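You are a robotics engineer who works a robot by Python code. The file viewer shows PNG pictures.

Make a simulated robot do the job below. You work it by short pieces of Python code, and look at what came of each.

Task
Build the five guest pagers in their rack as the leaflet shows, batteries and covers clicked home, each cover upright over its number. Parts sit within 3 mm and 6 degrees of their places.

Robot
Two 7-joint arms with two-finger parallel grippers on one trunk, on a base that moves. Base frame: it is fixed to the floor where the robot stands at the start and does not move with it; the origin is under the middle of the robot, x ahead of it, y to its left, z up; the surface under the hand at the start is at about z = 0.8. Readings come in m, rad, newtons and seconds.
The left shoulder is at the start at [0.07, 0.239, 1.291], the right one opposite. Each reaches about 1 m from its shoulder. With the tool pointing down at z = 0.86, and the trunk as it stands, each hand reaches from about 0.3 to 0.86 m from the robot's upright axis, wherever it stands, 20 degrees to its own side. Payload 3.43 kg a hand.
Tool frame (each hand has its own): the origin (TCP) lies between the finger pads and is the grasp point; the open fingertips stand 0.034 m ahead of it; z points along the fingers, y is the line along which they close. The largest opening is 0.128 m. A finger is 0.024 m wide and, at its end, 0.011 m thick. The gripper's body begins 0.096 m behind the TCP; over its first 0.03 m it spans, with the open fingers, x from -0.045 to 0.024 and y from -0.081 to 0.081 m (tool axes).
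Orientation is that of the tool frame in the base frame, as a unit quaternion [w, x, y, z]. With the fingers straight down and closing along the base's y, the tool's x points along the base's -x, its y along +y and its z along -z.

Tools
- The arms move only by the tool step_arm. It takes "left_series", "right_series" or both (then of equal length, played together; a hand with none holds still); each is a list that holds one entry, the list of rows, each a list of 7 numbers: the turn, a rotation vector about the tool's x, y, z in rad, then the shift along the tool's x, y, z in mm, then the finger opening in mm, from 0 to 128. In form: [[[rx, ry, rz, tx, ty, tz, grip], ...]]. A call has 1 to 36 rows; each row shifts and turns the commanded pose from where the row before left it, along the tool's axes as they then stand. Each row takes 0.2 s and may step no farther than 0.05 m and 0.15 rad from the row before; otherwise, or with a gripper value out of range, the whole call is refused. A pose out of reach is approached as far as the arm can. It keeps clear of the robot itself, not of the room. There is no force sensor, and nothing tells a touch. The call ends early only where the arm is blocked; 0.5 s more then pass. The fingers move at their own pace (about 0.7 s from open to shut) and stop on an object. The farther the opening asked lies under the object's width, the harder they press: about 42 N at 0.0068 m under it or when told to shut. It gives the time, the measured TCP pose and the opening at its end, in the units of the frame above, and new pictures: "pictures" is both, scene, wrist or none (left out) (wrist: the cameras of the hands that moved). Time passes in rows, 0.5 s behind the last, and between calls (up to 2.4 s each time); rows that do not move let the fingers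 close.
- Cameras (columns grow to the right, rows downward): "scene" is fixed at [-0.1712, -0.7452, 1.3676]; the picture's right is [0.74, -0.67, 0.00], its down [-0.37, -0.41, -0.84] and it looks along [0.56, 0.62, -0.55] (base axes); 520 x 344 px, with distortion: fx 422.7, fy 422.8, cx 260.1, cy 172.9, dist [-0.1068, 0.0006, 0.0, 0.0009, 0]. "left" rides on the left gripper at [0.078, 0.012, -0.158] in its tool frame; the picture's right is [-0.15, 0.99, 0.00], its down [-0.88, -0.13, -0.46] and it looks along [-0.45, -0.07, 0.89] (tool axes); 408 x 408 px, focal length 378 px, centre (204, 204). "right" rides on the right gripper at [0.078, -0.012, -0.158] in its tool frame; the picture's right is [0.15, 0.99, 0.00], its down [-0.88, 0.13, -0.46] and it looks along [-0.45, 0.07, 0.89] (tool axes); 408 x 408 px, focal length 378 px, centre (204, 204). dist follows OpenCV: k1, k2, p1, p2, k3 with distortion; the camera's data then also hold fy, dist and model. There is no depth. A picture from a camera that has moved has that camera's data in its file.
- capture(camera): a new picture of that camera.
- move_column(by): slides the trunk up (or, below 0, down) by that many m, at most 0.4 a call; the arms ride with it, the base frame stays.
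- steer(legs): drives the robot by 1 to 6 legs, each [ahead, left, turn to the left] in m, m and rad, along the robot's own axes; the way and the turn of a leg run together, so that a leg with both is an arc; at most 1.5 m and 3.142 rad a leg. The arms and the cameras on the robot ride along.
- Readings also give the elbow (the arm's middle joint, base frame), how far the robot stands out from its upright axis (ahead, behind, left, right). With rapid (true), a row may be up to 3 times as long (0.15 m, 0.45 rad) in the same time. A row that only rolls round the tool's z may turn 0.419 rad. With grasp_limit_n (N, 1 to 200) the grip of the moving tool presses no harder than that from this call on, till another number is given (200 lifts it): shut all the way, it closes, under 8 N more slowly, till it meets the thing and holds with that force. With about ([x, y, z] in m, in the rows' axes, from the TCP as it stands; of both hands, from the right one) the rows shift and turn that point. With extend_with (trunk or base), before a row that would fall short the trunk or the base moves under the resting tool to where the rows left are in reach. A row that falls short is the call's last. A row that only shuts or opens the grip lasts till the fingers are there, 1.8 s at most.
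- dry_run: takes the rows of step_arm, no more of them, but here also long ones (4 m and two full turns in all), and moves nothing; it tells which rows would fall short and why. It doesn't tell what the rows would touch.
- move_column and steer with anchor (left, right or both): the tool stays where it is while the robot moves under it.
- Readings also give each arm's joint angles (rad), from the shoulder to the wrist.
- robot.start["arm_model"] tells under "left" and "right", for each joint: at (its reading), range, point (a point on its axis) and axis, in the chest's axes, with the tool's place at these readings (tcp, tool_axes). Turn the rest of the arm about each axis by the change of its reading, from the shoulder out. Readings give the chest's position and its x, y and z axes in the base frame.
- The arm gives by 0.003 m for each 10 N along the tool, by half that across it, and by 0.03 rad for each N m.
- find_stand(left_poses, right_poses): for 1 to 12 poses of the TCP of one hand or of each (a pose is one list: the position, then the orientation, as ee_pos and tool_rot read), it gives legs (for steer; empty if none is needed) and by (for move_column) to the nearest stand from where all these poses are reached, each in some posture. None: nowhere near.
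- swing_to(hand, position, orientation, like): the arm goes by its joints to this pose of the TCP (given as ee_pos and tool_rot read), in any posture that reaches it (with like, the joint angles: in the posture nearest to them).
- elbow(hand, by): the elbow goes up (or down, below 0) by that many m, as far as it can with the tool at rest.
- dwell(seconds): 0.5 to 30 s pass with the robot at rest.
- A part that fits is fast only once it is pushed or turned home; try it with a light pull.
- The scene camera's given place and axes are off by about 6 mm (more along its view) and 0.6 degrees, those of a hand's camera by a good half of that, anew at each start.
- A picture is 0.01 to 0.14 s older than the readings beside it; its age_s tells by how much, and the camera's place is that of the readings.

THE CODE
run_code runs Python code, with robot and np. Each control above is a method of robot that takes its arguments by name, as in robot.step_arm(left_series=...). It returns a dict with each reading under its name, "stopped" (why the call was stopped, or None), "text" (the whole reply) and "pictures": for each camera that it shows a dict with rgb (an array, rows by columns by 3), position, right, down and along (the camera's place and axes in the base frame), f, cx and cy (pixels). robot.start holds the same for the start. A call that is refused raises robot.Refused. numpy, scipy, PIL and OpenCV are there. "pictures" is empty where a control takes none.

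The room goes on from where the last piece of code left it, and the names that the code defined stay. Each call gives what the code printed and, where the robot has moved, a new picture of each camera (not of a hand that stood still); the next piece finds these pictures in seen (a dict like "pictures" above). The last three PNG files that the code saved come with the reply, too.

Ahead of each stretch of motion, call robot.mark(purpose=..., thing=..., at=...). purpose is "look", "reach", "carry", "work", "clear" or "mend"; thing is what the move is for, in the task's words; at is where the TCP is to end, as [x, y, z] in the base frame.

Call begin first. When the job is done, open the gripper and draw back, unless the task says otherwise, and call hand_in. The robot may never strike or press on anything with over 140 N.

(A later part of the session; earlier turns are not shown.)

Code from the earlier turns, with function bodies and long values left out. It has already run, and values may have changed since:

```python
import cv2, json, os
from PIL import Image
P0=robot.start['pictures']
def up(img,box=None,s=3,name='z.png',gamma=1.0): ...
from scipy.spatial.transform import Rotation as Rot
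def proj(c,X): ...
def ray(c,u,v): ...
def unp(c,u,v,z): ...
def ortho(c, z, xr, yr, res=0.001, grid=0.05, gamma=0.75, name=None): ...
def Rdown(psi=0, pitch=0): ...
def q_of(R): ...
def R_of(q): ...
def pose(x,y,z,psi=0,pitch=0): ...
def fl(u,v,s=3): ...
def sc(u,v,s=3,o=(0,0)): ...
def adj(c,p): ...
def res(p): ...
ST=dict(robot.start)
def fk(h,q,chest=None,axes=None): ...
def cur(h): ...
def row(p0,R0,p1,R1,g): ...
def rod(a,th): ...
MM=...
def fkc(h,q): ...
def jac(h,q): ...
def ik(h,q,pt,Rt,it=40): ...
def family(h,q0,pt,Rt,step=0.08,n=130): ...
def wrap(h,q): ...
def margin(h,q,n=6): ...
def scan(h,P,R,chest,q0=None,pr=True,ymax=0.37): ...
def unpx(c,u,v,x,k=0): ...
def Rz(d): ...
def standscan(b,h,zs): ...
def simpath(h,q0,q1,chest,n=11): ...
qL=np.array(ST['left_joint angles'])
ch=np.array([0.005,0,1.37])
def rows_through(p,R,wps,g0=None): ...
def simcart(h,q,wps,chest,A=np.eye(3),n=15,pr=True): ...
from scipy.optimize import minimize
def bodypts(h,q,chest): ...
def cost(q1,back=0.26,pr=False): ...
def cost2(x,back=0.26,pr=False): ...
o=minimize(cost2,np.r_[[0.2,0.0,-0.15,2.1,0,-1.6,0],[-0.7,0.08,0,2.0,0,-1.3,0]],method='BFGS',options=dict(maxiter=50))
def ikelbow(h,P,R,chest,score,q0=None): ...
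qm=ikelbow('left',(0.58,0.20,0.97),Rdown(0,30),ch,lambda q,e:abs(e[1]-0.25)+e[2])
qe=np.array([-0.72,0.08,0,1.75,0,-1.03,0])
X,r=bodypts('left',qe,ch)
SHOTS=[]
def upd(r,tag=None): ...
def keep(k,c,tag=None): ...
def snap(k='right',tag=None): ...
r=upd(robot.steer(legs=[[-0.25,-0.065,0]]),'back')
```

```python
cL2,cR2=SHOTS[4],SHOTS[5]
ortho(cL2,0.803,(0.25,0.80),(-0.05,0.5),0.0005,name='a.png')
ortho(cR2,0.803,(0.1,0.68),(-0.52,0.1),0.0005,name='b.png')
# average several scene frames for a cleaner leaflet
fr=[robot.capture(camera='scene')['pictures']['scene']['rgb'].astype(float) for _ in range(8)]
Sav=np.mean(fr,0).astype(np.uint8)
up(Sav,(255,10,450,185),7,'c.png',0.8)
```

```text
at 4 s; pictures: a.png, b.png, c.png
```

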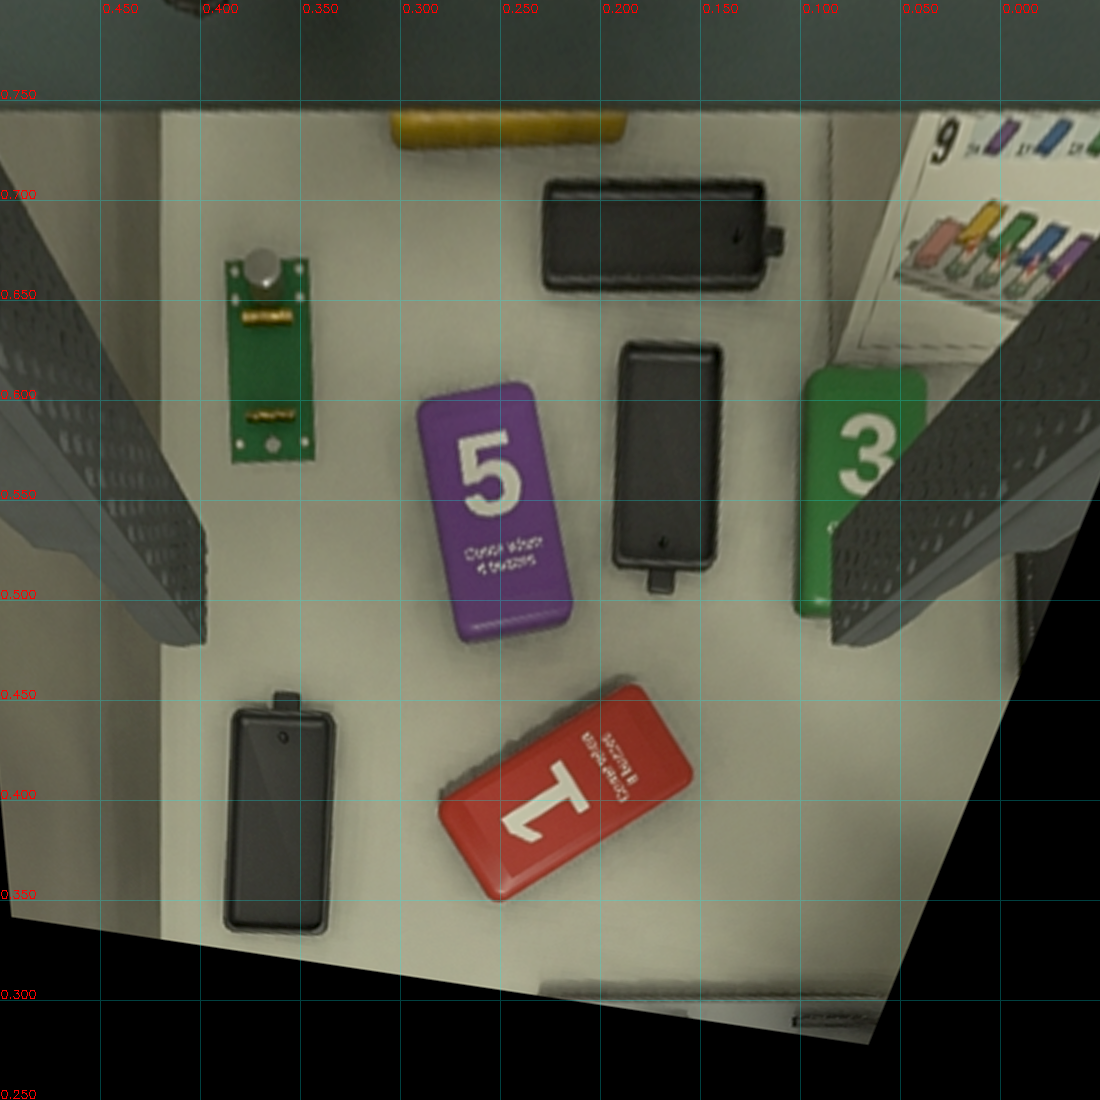

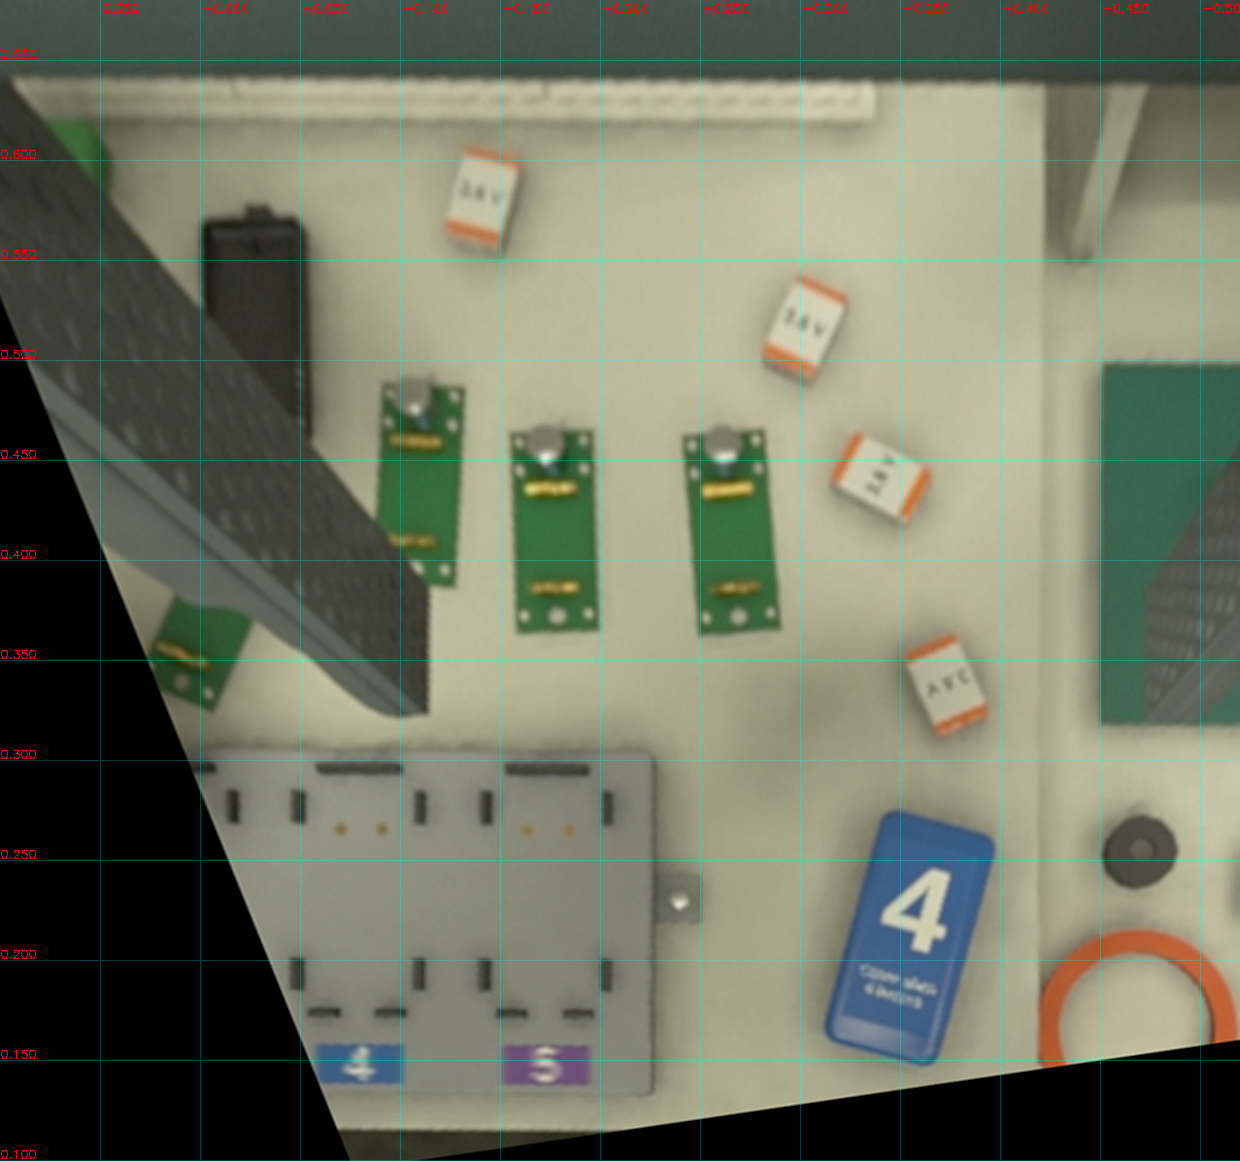

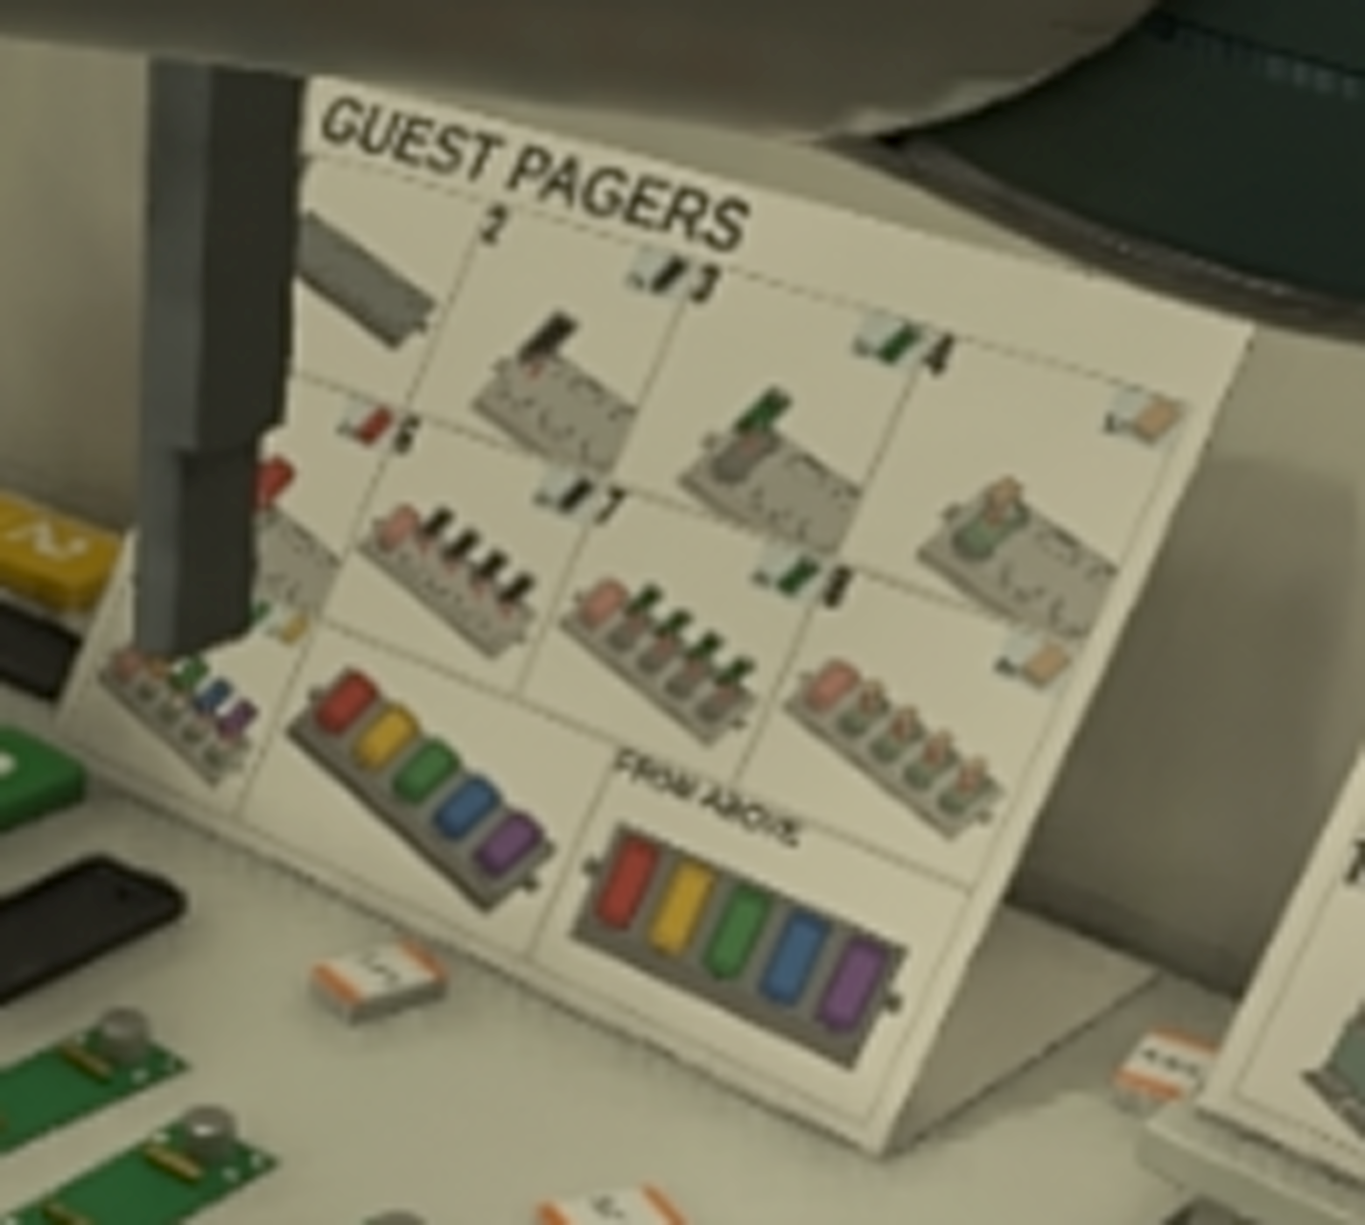

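```python
def toW(P):
    x,y,h=ST['robot x, y, heading']; return Rz(np.degrees(h))@np.array(P,float)+[x,y,0]
Pm=toW((0.58,0.20,0.97))
robot.mark(purpose='clear',thing='left arm, folded away from the rack',at=[float(a) for a in Pm])
r=upd(robot.swing_to(hand='left',position=[float(a) for a in Pm],orientation=[float(a) for a in q_of(Rdown(0,30))],like=[float(a) for a in qm])); print(r['text'])
c=snap('left','leaf'); up(c['rgb'][::-1,::-1].copy(),None,3,'c.png',0.8)
p,R=cur('left')
WL=[(toW((0.40,0.27,0.91)),Rdown(0,30),128),(toW((0.26,0.275,0.83)),Rdown(0,17),128),(toW((0.08,0.275,0.66)),Rdown(0,0),128)]
print(robot.dry_run(left_series=[rows_through(p,R,WL)])['text'])
```

```text
t: 8.2
left_ee_pos: [0.338, 0.1335, 0.9698]
left_tool_rot: [0.257, 0.001, 0.966, 0.001]
left_grip_width: 0.1282
left_joint angles: [0.244, 0.038, -0.15, 2.128, -0.007, -1.845, 0.152]
left_elbow: [-0.0365, 0.1855, 0.9624]
right_ee_pos: [0.222, -0.3043, 1.1572]
right_tool_rot: [-0.001, 0.0, 1.0, 0.001]
right_grip_width: 0.1278
right_joint angles: [1.414, 0.899, -1.285, 2.269, -1.541, 1.758, -1.782]
right_elbow: [0.1183, -0.6213, 1.3313]
trunk travel left (down, up): [-0.849, 0.091]
robot x, y, heading: [-0.2417, -0.0653, 0.0]
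stands out: [0.608, 0.299, 0.308, 0.633]
chest position: [-0.2377, -0.0665, 1.3667]
chest axes: [[1.0, 0.0004, -0.0033], [-0.0004, 1.0, 0.0009], [0.0033, -0.0009, 1.0]]
every row is in reach
at 8 s; pictures: scene, left, c.png
```

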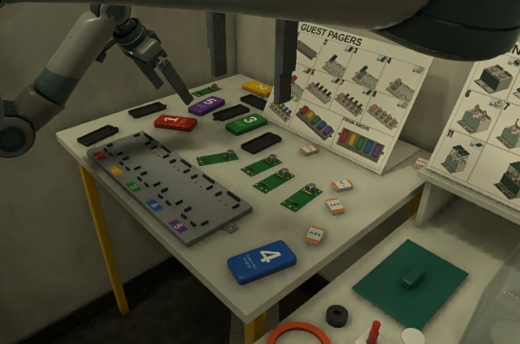

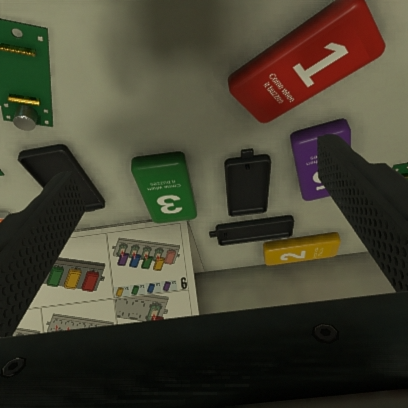

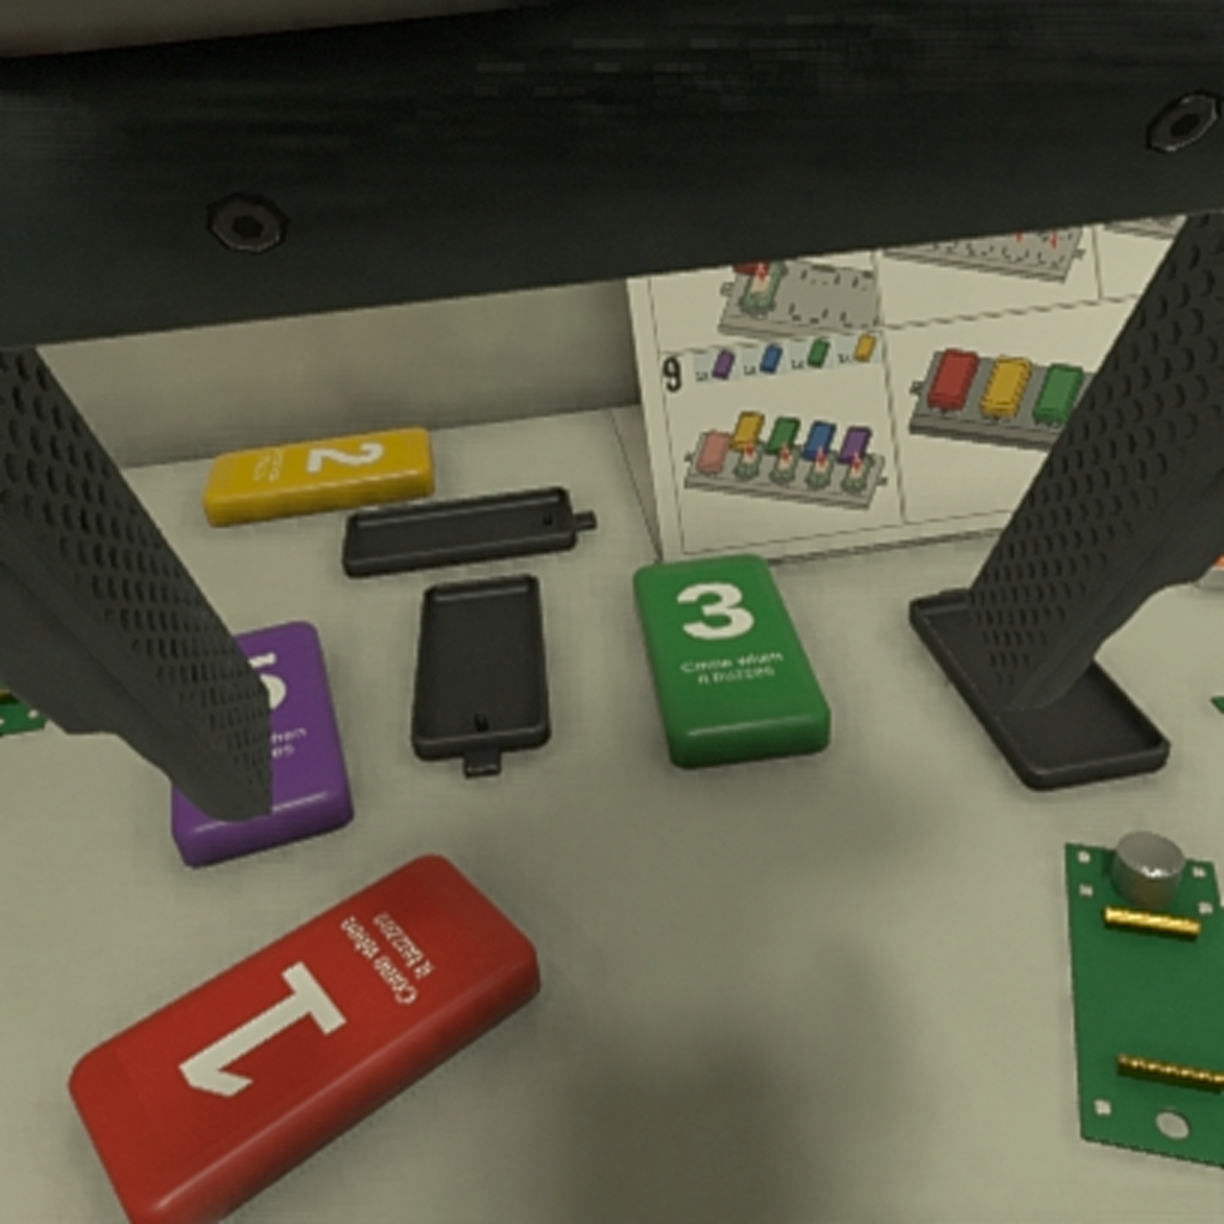

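```python
GR={'left':128.,'right':128.}
def W(p,R=None,g=None,v=0.045,w=0.14,hard=False,hold=0): return dict(p=np.array(p,float),R=R,g=g,v=v,w=w,hard=hard,hold=hold)
def plan(p0,R0,g0,wps):
    P=[np.array(p0,float)];Rs=[R0];G=[g0];H=[True]
    for wp in wps:
        p,R,g=P[-1],Rs[-1],G[-1]; Rn=R if wp['R'] is None else wp['R']; gn=g if wp['g'] is None else wp['g']
        rv=Rot.from_matrix(R.T@Rn).as_rotvec()
        n=int(max(1,np.ceil(max(np.linalg.norm(wp['p']-p)/wp['v'],np.linalg.norm(rv)/wp['w'])-1e-6)))
        for k in range(1,n+1):
            s=k/n; P.append(p+(wp['p']-p)*s); Rs.append(R@Rot.from_rotvec(rv*s).as_matrix()); G.append(g+(gn-g)*s); H.append(wp['hard'])
        if wp['hard']: H[-n-1]=True
        for k in range(wp['hold']): P.append(P[-1]); Rs.append(Rs[-1]); G.append(G[-1]); H.append(True)
    H[-1]=True; P=np.array(P); Q=P.copy()
    for i in range(1,len(P)-1):
        if not H[i]: Q[i]=0.2*P[i-1]+0.6*P[i]+0.2*P[i+1]
    return Q,Rs,G
def mkrows(h,wps,start=None):
    p,R=cur(h) if start is None else start
    Q,Rs,G=plan(p,R,GR[h],wps)
    return [row(Q[i-1],Rs[i-1],Q[i],Rs[i],float(np.clip(G[i],0,128))) for i in range(1,len(Q))],Q,Rs
def yaw(R): return float(np.degrees(np.arctan2(-R[1,0],-R[0,0])))
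def status(h='right'):
    p,R=cur(h); print('t',ST['t'],h,'p',(p*1000).round(1),'yaw %.2f'%yaw(R),'z',R[:,2],'g',ST[h+'_grip_width'],'q',np.array(ST[h+'_joint angles']).round(2),'elb',np.array(ST[h+'_elbow']))
def go(wps,h='right',tag=None,pictures='wrist',check=True,start=None,**kw):
    rows,Q,Rs=mkrows(h,wps,start)
    assert len(rows)<=36,len(rows)
    if check:
        t=robot.dry_run(**{h+'_series':[rows]})['text']
        if 'every row is in reach' not in t: raise RuntimeError(t)
    r=upd(robot.step_arm(**{h+'_series':[rows]},pictures=pictures,**kw),tag); GR[h]=rows[-1][6]
    extra=[l for l in r['text'].split('\n') if any(w in l for w in('short','block','stop'))]
    if extra: print(extra)
    p,R=cur(h); print(len(rows),'rows; err mm',((p-Q[-1])*1000).round(1),'deg',np.degrees(Rot.from_matrix(R@Rs[-1].T).as_rotvec()).round(2)); status(h)
    return r
def mark(purpose,thing,at): robot.mark(purpose=purpose,thing=thing,at=[round(float(a),4) for a in at])
mark('clear','left arm, folded away from the rack',WL[-1][0])
r=go([W(P,R_) for P,R_,g in WL],h='left',pictures='none'); print(r['text'])
```

```text
15 rows; err mm [ 3.   0.5 -1.4] deg [-0.   -0.34 -0.11]
t 12.6 left p [-158.7  210.2  658.6] yaw -0.11 z [ 0.006 -0.    -1.   ] g 0.1282 q [-0.82  0.14 -0.03  2.    0.09 -1.17  0.09] elb [-0.46   0.236  1.055]
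t: 12.6
left_ee_pos: [-0.1587, 0.2102, 0.6586]
left_tool_rot: [0.003, 0.001, 1.0, 0.0]
left_grip_width: 0.1282
left_joint angles: [-0.815, 0.143, -0.026, 1.998, 0.086, -1.171, 0.089]
left_elbow: [-0.46, 0.2362, 1.0553]
right_ee_pos: [0.222, -0.3039, 1.1572]
right_tool_rot: [-0.001, 0.0, 1.0, 0.001]
right_grip_width: 0.1278
right_joint angles: [1.412, 0.895, -1.285, 2.26, -1.543, 1.758, -1.787]
right_elbow: [0.117, -0.6183, 1.3296]
left joints allow a turn about the tool's z of: [5.236, -0.873]
trunk travel left (down, up): [-0.849, 0.091]
robot x, y, heading: [-0.2417, -0.0653, 0.0]
stands out: [0.511, 0.299, 0.358, 0.632]
chest position: [-0.2401, -0.0665, 1.368]
chest axes: [[1.0, 0.0004, -0.0014], [-0.0004, 1.0, 0.0006], [0.0014, -0.0006, 1.0]]
at 13 s; pictures: scene, left
```

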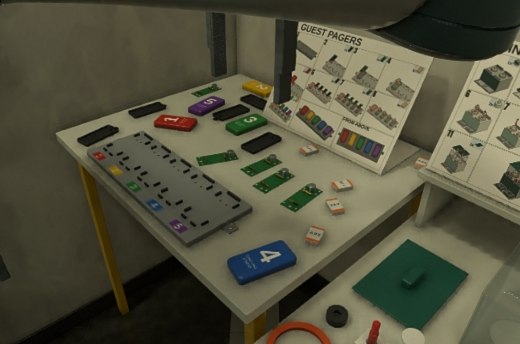

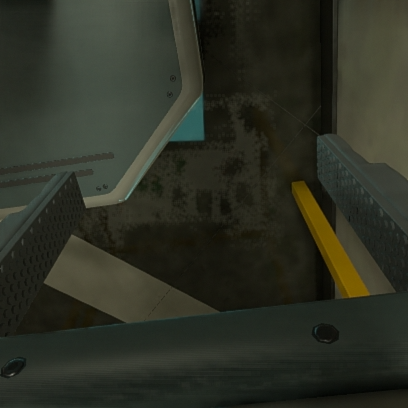

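```python
c=snap('left','floor'); up(c['rgb'][::-1,::-1].copy(),None,3,'c.png',0.55)
ortho(c,0.0,(-0.3,0.5),(-0.3,0.6),0.001,name='a.png',gamma=0.5);
```

```text
at 13 s; pictures: c.png, a.png
```

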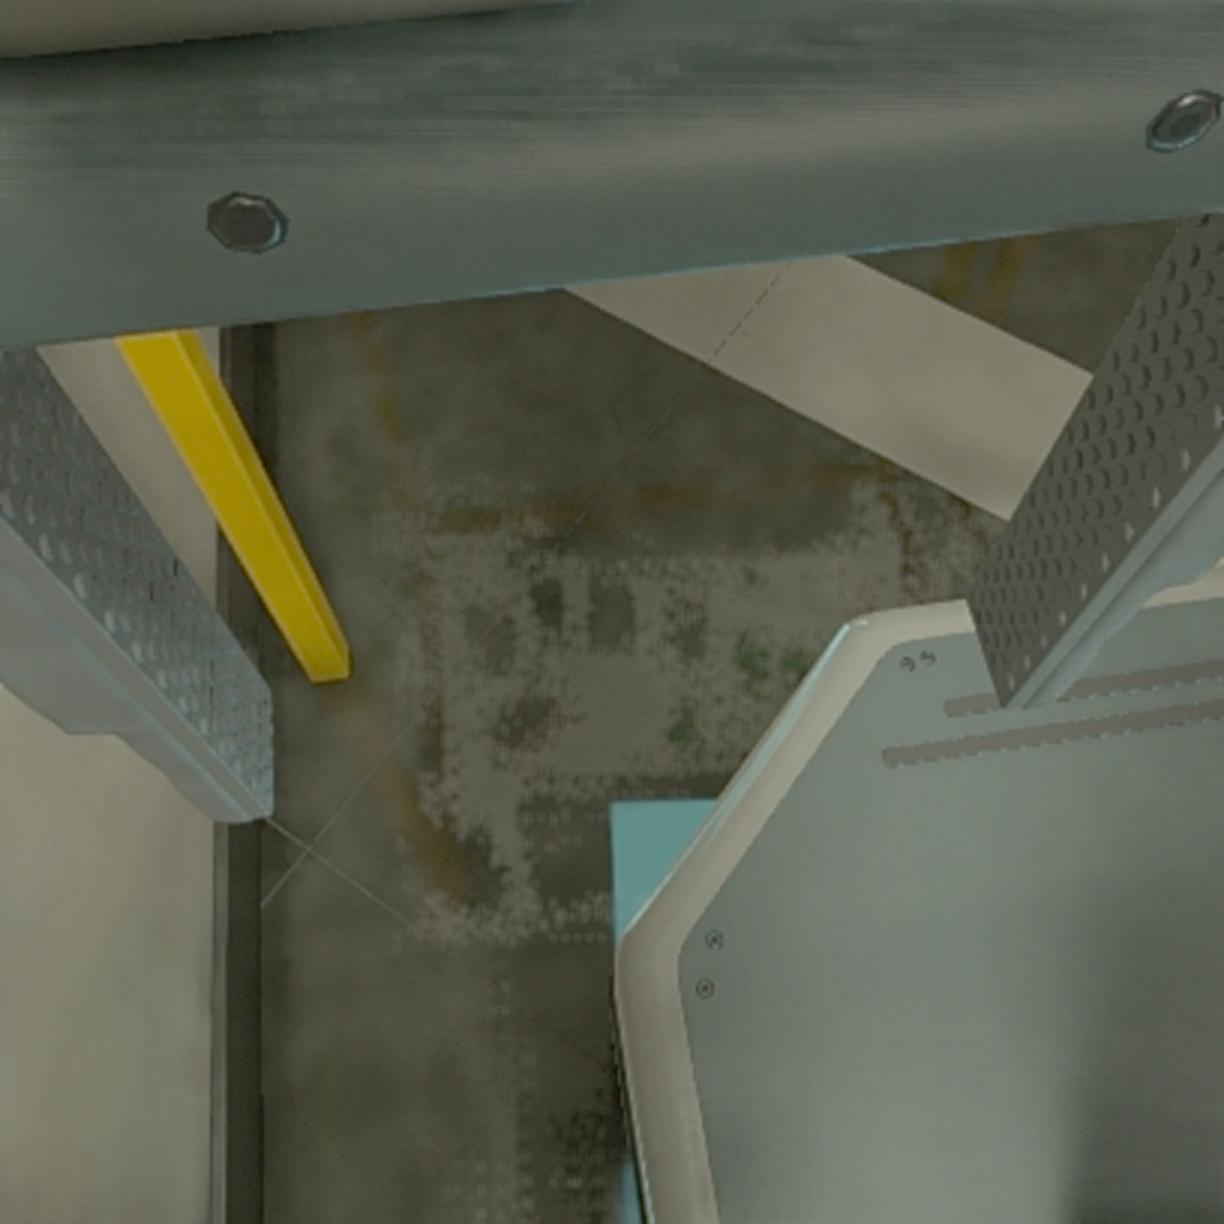

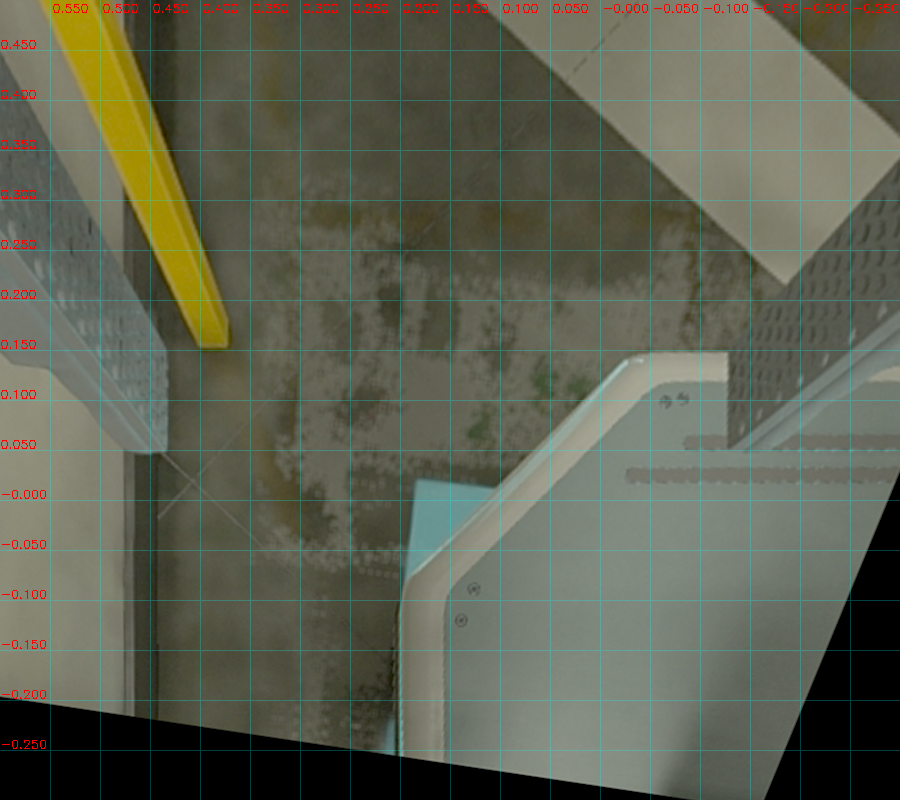

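```python
def virt(wps,b,h,dz=0):
    x,y,hh=ST['robot x, y, heading']; A=Rz(np.degrees(hh)-h)
    p,R=cur('right'); out=[]
    for P,psi in wps:
        Pv=A@(np.array(P,float)-np.r_[b,0])+[x,y,-dz]; Rv=A@(Rdown(psi) if np.isscalar(psi) else psi)
        out.append(row(p,R,Pv,Rv,80)); p,R=Pv,Rv
    return robot.dry_run(right_series=[out])['text']
b=(-0.248,0.019)
seqs=[[((0.565,0.167,0.92),0),((0.565,0.167,0.838),0),((0.565,0.167,0.92),0),((0.235,0.2,0.92),0),((0.235,0.2,0.85),0),((0.235,0.2,0.92),0),((0.235,0.015,0.92),0),((0.235,-0.17,0.92),0),((0.235,-0.17,0.85),0),((0.21,-0.35,0.9),-16),((0.21,-0.35,0.84),-16)],
 [((0.4,0.22,0.92),-60),((0.235,0.2,0.92),-180),((0.235,0.2,0.85),-180),((0.235,0.015,0.92),-180),((0.235,-0.17,0.92),-180),((0.235,-0.17,0.85),-180),((0.205,0.32,0.92),-170),((0.205,0.32,0.838),-170),((0.39,0.362,0.9),-90),((0.39,0.362,0.838),0),((0.545,0.25,0.838),10)],
 [((0.44,-0.34,0.92),60),((0.44,-0.34,0.838),60),((0.58,-0.14,0.838),-13),((0.68,0.17,0.9),-90)]]
for s_ in seqs: print(virt(s_,b,45))
A=Rz(45); chs=np.r_[b,0]+A@[0.003,0,1.368]
simcart('right',ST['right_joint angles'],[(P,Rdown(a)) for P,a in seqs[0]],chs,A);
```

```text
every row is in reach
every row is in reach
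right hand would fall short: row 1, 2, 3, 4 (row 1: joint 7 at its end (1 is at the shoulder); short by 0.156 m and 0.052 rad; the last pose is in reach with the trunk moved by -0.1 m; with extend_with the robot looks for a place from which the rows are in reach)
[0.565 0.167 0.92 ] [ 1.124  0.815 -1.351  1.098 -1.79   1.34  -2.081] m 0.67 elb [ 0.378 -0.102  1.24 ]
[0.565 0.167 0.838] [ 1.031  0.718 -1.359  0.903 -1.797  1.209 -2.173] m 0.8 elb [ 0.362 -0.072  1.2  ]
[0.565 0.167 0.92 ] [ 1.124  0.815 -1.351  1.098 -1.79   1.34  -2.081] m 0.67 elb [ 0.378 -0.102  1.24 ]
[0.235 0.2   0.92 ] [ 0.984  0.8   -1.445  2.063 -2.065  1.499 -1.1  ] m 0.45 elb [ 0.361 -0.111  1.196]
[0.235 0.2   0.85 ] [ 0.895  0.763 -1.491  1.94  -2.165  1.389 -1.144] m 0.57 elb [ 0.346 -0.11   1.165]
[0.235 0.2   0.92 ] [ 0.984  0.8   -1.445  2.063 -2.065  1.499 -1.1  ] m 0.45 elb [ 0.361 -0.111  1.196]
[0.235 0.015 0.92 ] [ 0.836  1.242 -1.495  2.363 -2.186  1.318 -1.164] m 0.15 elb [ 0.338 -0.291  1.258]
[ 0.235 -0.17   0.92 ] [ 0.656  1.701 -1.641  2.401 -2.339  0.886 -1.375] m 0.11 elb [ 0.26  -0.416  1.386]
[ 0.235 -0.17   0.85 ] [ 0.602  1.56  -1.718  2.258 -2.485  0.811 -1.271] m 0.26 elb [ 0.283 -0.392  1.337]
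[ 0.21 -0.35  0.9 ] [ 0.53   1.91  -1.956  2.186 -2.648  0.359 -1.1  ] m 0.21 elb [ 0.212 -0.443  1.461]
[ 0.21 -0.35  0.84] [ 0.693  1.768 -2.163  2.069 -2.815  0.363 -0.923] m 0.05 elb [ 0.233 -0.438  1.402]
at 13 s; pictures: scene
```

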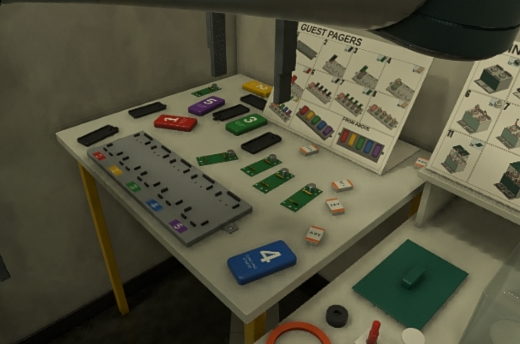

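```python
def leg_to(bx,by,hd):
    x,y,h=ST['robot x, y, heading']; d=(Rz(-np.degrees(h))@[bx-x,by-y,0])[:2]; th=np.radians(hd)-h
    if abs(th)>1e-3:
        V=np.array([[np.sin(th),-(1-np.cos(th))],[1-np.cos(th),np.sin(th)]])/th; d=np.linalg.solve(V,d)
    return [float(d[0]),float(d[1]),float(th)]
lg=leg_to(-0.255,0.019,45); print(lg)
mark('reach','stand for the rack and the first shell',(0.242,0.178,1.157))
r=upd(robot.steer(legs=[lg]),'stand'); print(r['text'])
c=snap('right','stand'); cR3=c
ortho(c,0.803,(0.08,0.72),(-0.1,0.62),0.0006,name='a.png');
```

```text
[0.020495341915921117, 0.08514430933463926, 0.7853981633974483]
t: 15.2
left_ee_pos: [-0.3881, 0.2748, 0.6583]
left_tool_rot: [0.003, -0.377, 0.926, 0.001]
left_grip_width: 0.1282
left_joint angles: [-0.815, 0.143, -0.026, 1.998, 0.086, -1.171, 0.089]
left_elbow: [-0.6196, 0.0825, 1.053]
right_ee_pos: [0.2445, 0.1745, 1.1581]
right_tool_rot: [-0.001, -0.377, 0.926, 0.001]
right_grip_width: 0.1278
right_joint angles: [1.412, 0.895, -1.285, 2.262, -1.543, 1.758, -1.787]
right_elbow: [0.3909, -0.1218, 1.3315]
trunk travel left (down, up): [-0.848, 0.092]
robot x, y, heading: [-0.2549, 0.0207, 0.773]
stands out: [0.511, 0.299, 0.357, 0.633]
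chest position: [-0.2527, 0.0211, 1.3686]
chest axes: [[0.7136, 0.7006, -0.0012], [-0.7006, 0.7136, 0.0015], [0.0019, -0.0002, 1.0]]
at 15 s; pictures: scene, right, left, a.png
```

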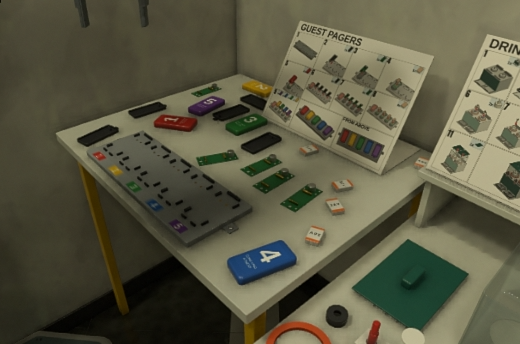

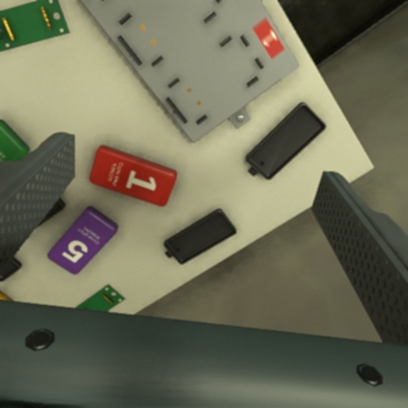

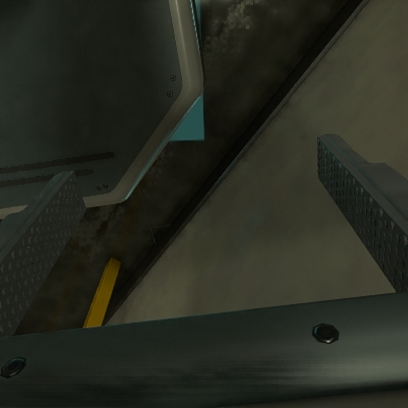

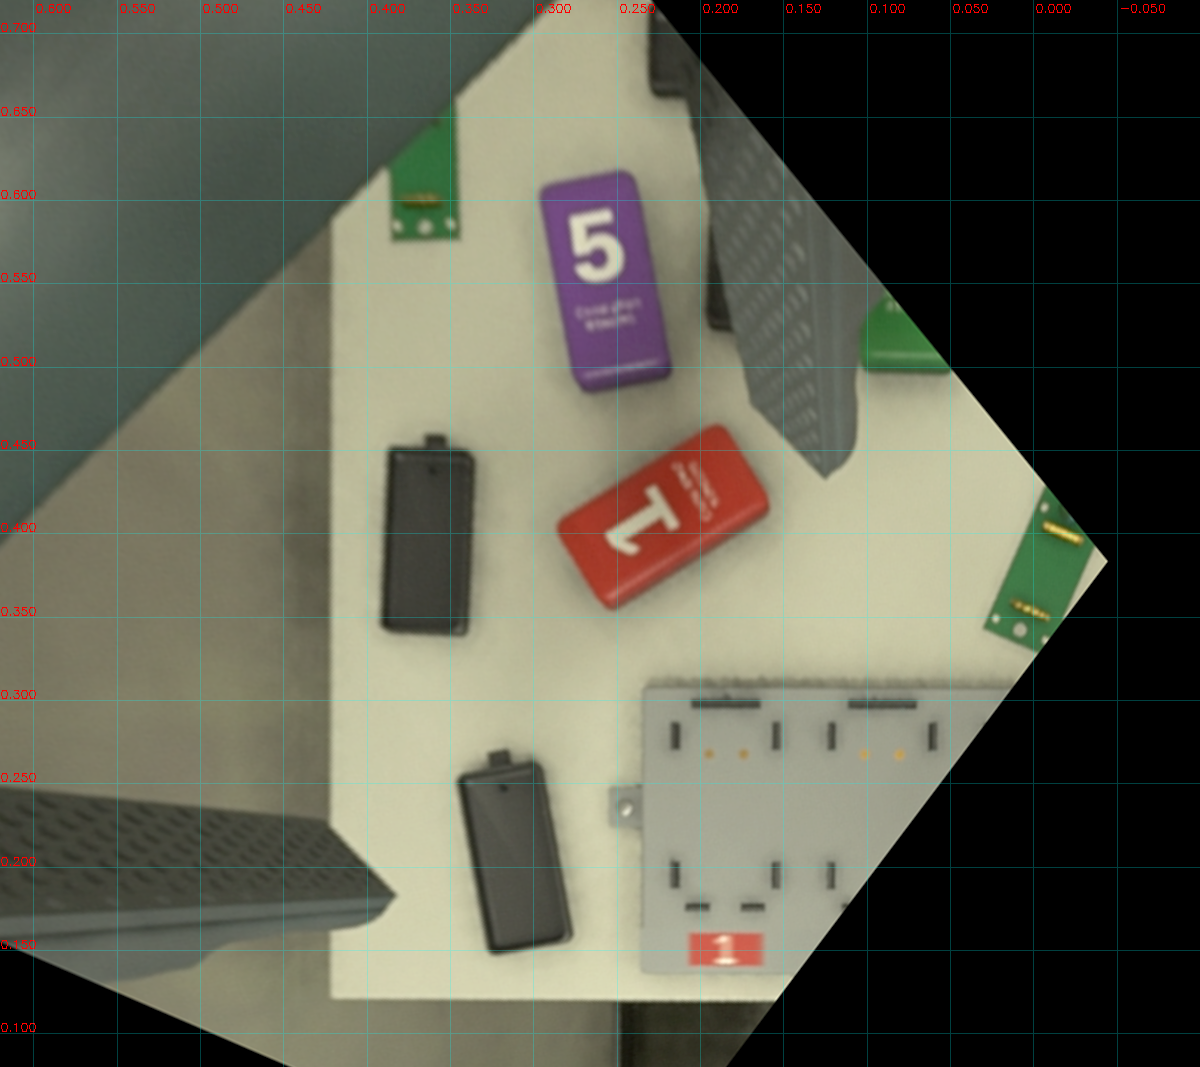

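```python
def camtool(c):
    R=c['tR']; return dict(position=R.T@(c['position']-c['tp']),right=R.T@c['right'],down=R.T@c['down'],along=R.T@c['along'],f=c['f'],cx=c['cx'],cy=c['cy'])
for c in SHOTS:
    if c['cam']=='right':
        t=camtool(c); print(c['tag'],(t['position']*1000).round(2),t['right'].round(4).tolist(),t['down'].round(4).tolist(),t['along'].round(4).tolist())
CT=camtool(cR3)
for sy in(-1,1):
    for sx in(1,-1): print(sy,sx,proj(CT,[sx*0.012,sy*0.0639,0.034]))
def avgsnap(k='right',n=4,tag=None):
    ps=[robot.capture(camera=k) for _ in range(n)]
    for kk,v in ps[-1].items():
        if kk not in('pictures','text'): ST[kk]=v
    c=dict(ps[-1]['pictures'][k]); c['rgb']=np.mean([p['pictures'][k]['rgb'].astype(float) for p in ps],0).round().astype(np.uint8)
    return keep(k,c,tag)
t0=ST['t']; c=avgsnap(n=6,tag='stand'); print(t0,ST['t'],c['tp'],cR3['tp']); cR3=c
def zoom(c,box,s,name=None,gamma=0.8,pts=None,step=10):
    img=c['rgb'] if isinstance(c,dict) else c
    o=cv2.resize(img[box[1]:box[3],box[0]:box[2]],None,fx=s,fy=s,interpolation=cv2.INTER_CUBIC); o=(255*(o/255.)**gamma).astype(np.uint8).copy()
    if step:
        for u in range((box[0]//step+1)*step,box[2],step):
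            x=int((u-box[0]+0.5)*s); cv2.line(o,(x,0),(x,8),(0,255,255),1); cv2.putText(o,str(u),(x-10,20),0,0.35,(255,0,0),1)
        for v in range((box[1]//step+1)*step,box[3],step):
            y=int((v-box[1]+0.5)*s); cv2.line(o,(0,y),(8,y),(0,255,255),1); cv2.putText(o,str(v),(10,y+4),0,0.35,(255,0,0),1)
    if pts is not None:
        for u,v in pts: cv2.circle(o,(int((u-box[0]+0.5)*s),int((v-box[1]+0.5)*s)),2,(255,0,255),-1)
    if name: Image.fromarray(o).save(name)
    return o
pts=[proj(CT,[sx*0.012,sy*0.0639,0.034]) for sy in(-1,1) for sx in(1,-1)]
Image.fromarray(np.hstack([zoom(P0['right'],(20,120,100,220),9,pts=pts),zoom(P0['right'],(295,155,375,255),9,pts=pts)])).save('a.png')
```

```text
start [  77.29  -12.35 -158.05] [0.1472, 0.9891, -0.0] [-0.8805, 0.131, -0.4556] [-0.4506, 0.0671, 0.8902]
back [  77.92  -11.98 -159.07] [0.1451, 0.9894, 0.0002] [-0.8817, 0.1293, -0.4538] [-0.449, 0.0657, 0.8911]
stand [  77.9   -10.65 -157.04] [0.1502, 0.9886, 0.0022] [-0.8801, 0.1348, -0.4551] [-0.4502, 0.0663, 0.8904]
-1 1 [ 84.411 134.448]
-1 -1 [ 84.075 176.623]
1 1 [322.538 169.115]
1 -1 [310.278 207.893]
15.2 15.2 [0.244 0.174 1.158] [0.244 0.174 1.158]
at 15 s; pictures: a.png
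```

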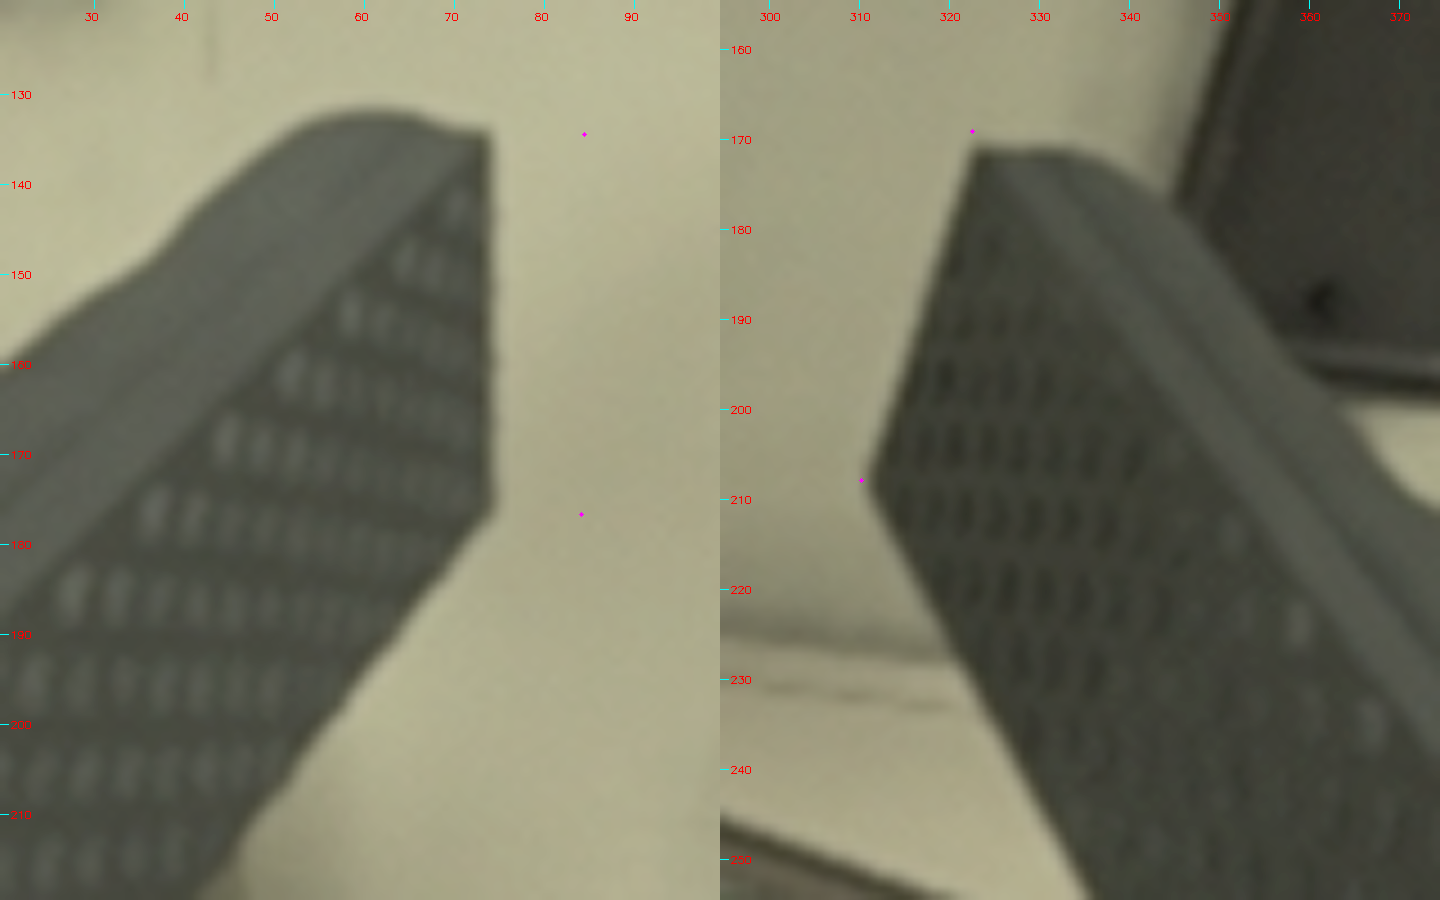

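```python
print([(i,c['cam'],c['tag']) for i,c in enumerate(SHOTS)])
def patch(c,P,half=0.006,res=0.00025):
    n=int(round(half/res)); k=np.arange(-n,n+1)*res
    X,Y=np.meshgrid(P[0]-k,P[1]-k,indexing='ij'); uv=proj(c,np.stack([X,Y,np.full_like(X,P[2])],-1)).astype(np.float32)
    return cv2.remap(c['rgb'].astype(np.float32),uv[...,0],uv[...,1],cv2.INTER_CUBIC,borderMode=cv2.BORDER_CONSTANT),X,Y
from scipy import ndimage as ndi
def pads(c):
    # small light blobs that lie on green
    im=c['rgb'].astype(np.float32); g=(im[...,1]>1.25*im[...,0]+3)&(im[...,1]>1.2*im[...,2])&(im[...,1]>35)
    f=im[...,0]+im[...,2]; s=cv2.GaussianBlur(f,(0,0),1.0); out=[]
    mx=(s==ndi.maximum_filter(s,7))
    for v,u in zip(*np.nonzero(mx)):
        if not(7<u<400 and 7<v<400): continue
        p=im[v,u]
        if p[2]<0.62*p[0] or p[0]<75: continue
        ring=[g[v+int(round(5*np.sin(a))),u+int(round(5*np.cos(a)))] for a in np.arange(12)*np.pi/6]
        if np.mean(ring)<0.45: continue
        w=s[v-1:v+2,u-1:u+2]
        du=0.5*(w[1,0]-w[1,2])/(w[1,0]-2*w[1,1]+w[1,2]); dv=0.5*(w[0,1]-w[2,1])/(w[0,1]-2*w[1,1]+w[2,1])
        out.append((u+du,v+dv))
    return out
ims=[]
for i,c in enumerate(SHOTS):
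    if c['cam']=='right' and i in (1,5,len(SHOTS)-1):
        pp=pads(c); print(i,[(unp(c,u,v,0.805)[:2]*1000).round(1).tolist() for u,v in pp]); ims.append(zoom(c,(0,0,408,408),2,pts=pp,step=0))
Image.fromarray(np.hstack(ims[:2])).save('a.png')
```

```text
[(0, 'scene', 'start'), (1, 'right', 'start'), (2, 'left', 'start'), (3, 'scene', 'back'), (4, 'left', 'back'), (5, 'right', 'back'), (6, 'left', 'leaf'), (7, 'left', 'floor'), (8, 'scene', 'stand'), (9, 'right', 'stand'), (10, 'right', 'stand')]
1 [[370.3, -160.9], [393.5, -121.6], [395.0, -106.9], [395.0, -89.4], [444.5, -278.1], [410.9, -38.3], [441.8, -245.8], [444.1, -190.8], [458.6, -276.9], [455.8, -244.6], [443.1, -158.6], [458.3, -190.5], [466.1, -125.2], [467.6, -92.8], [480.4, -126.1]]
5 [[370.9, -269.3], [372.5, -194.8], [371.2, -179.1], [395.7, -109.5], [450.8, -262.3], [450.7, -173.4]]
10 [[341.7, 8.2], [348.5, 23.1]]
at 15 s; pictures: a.png
```

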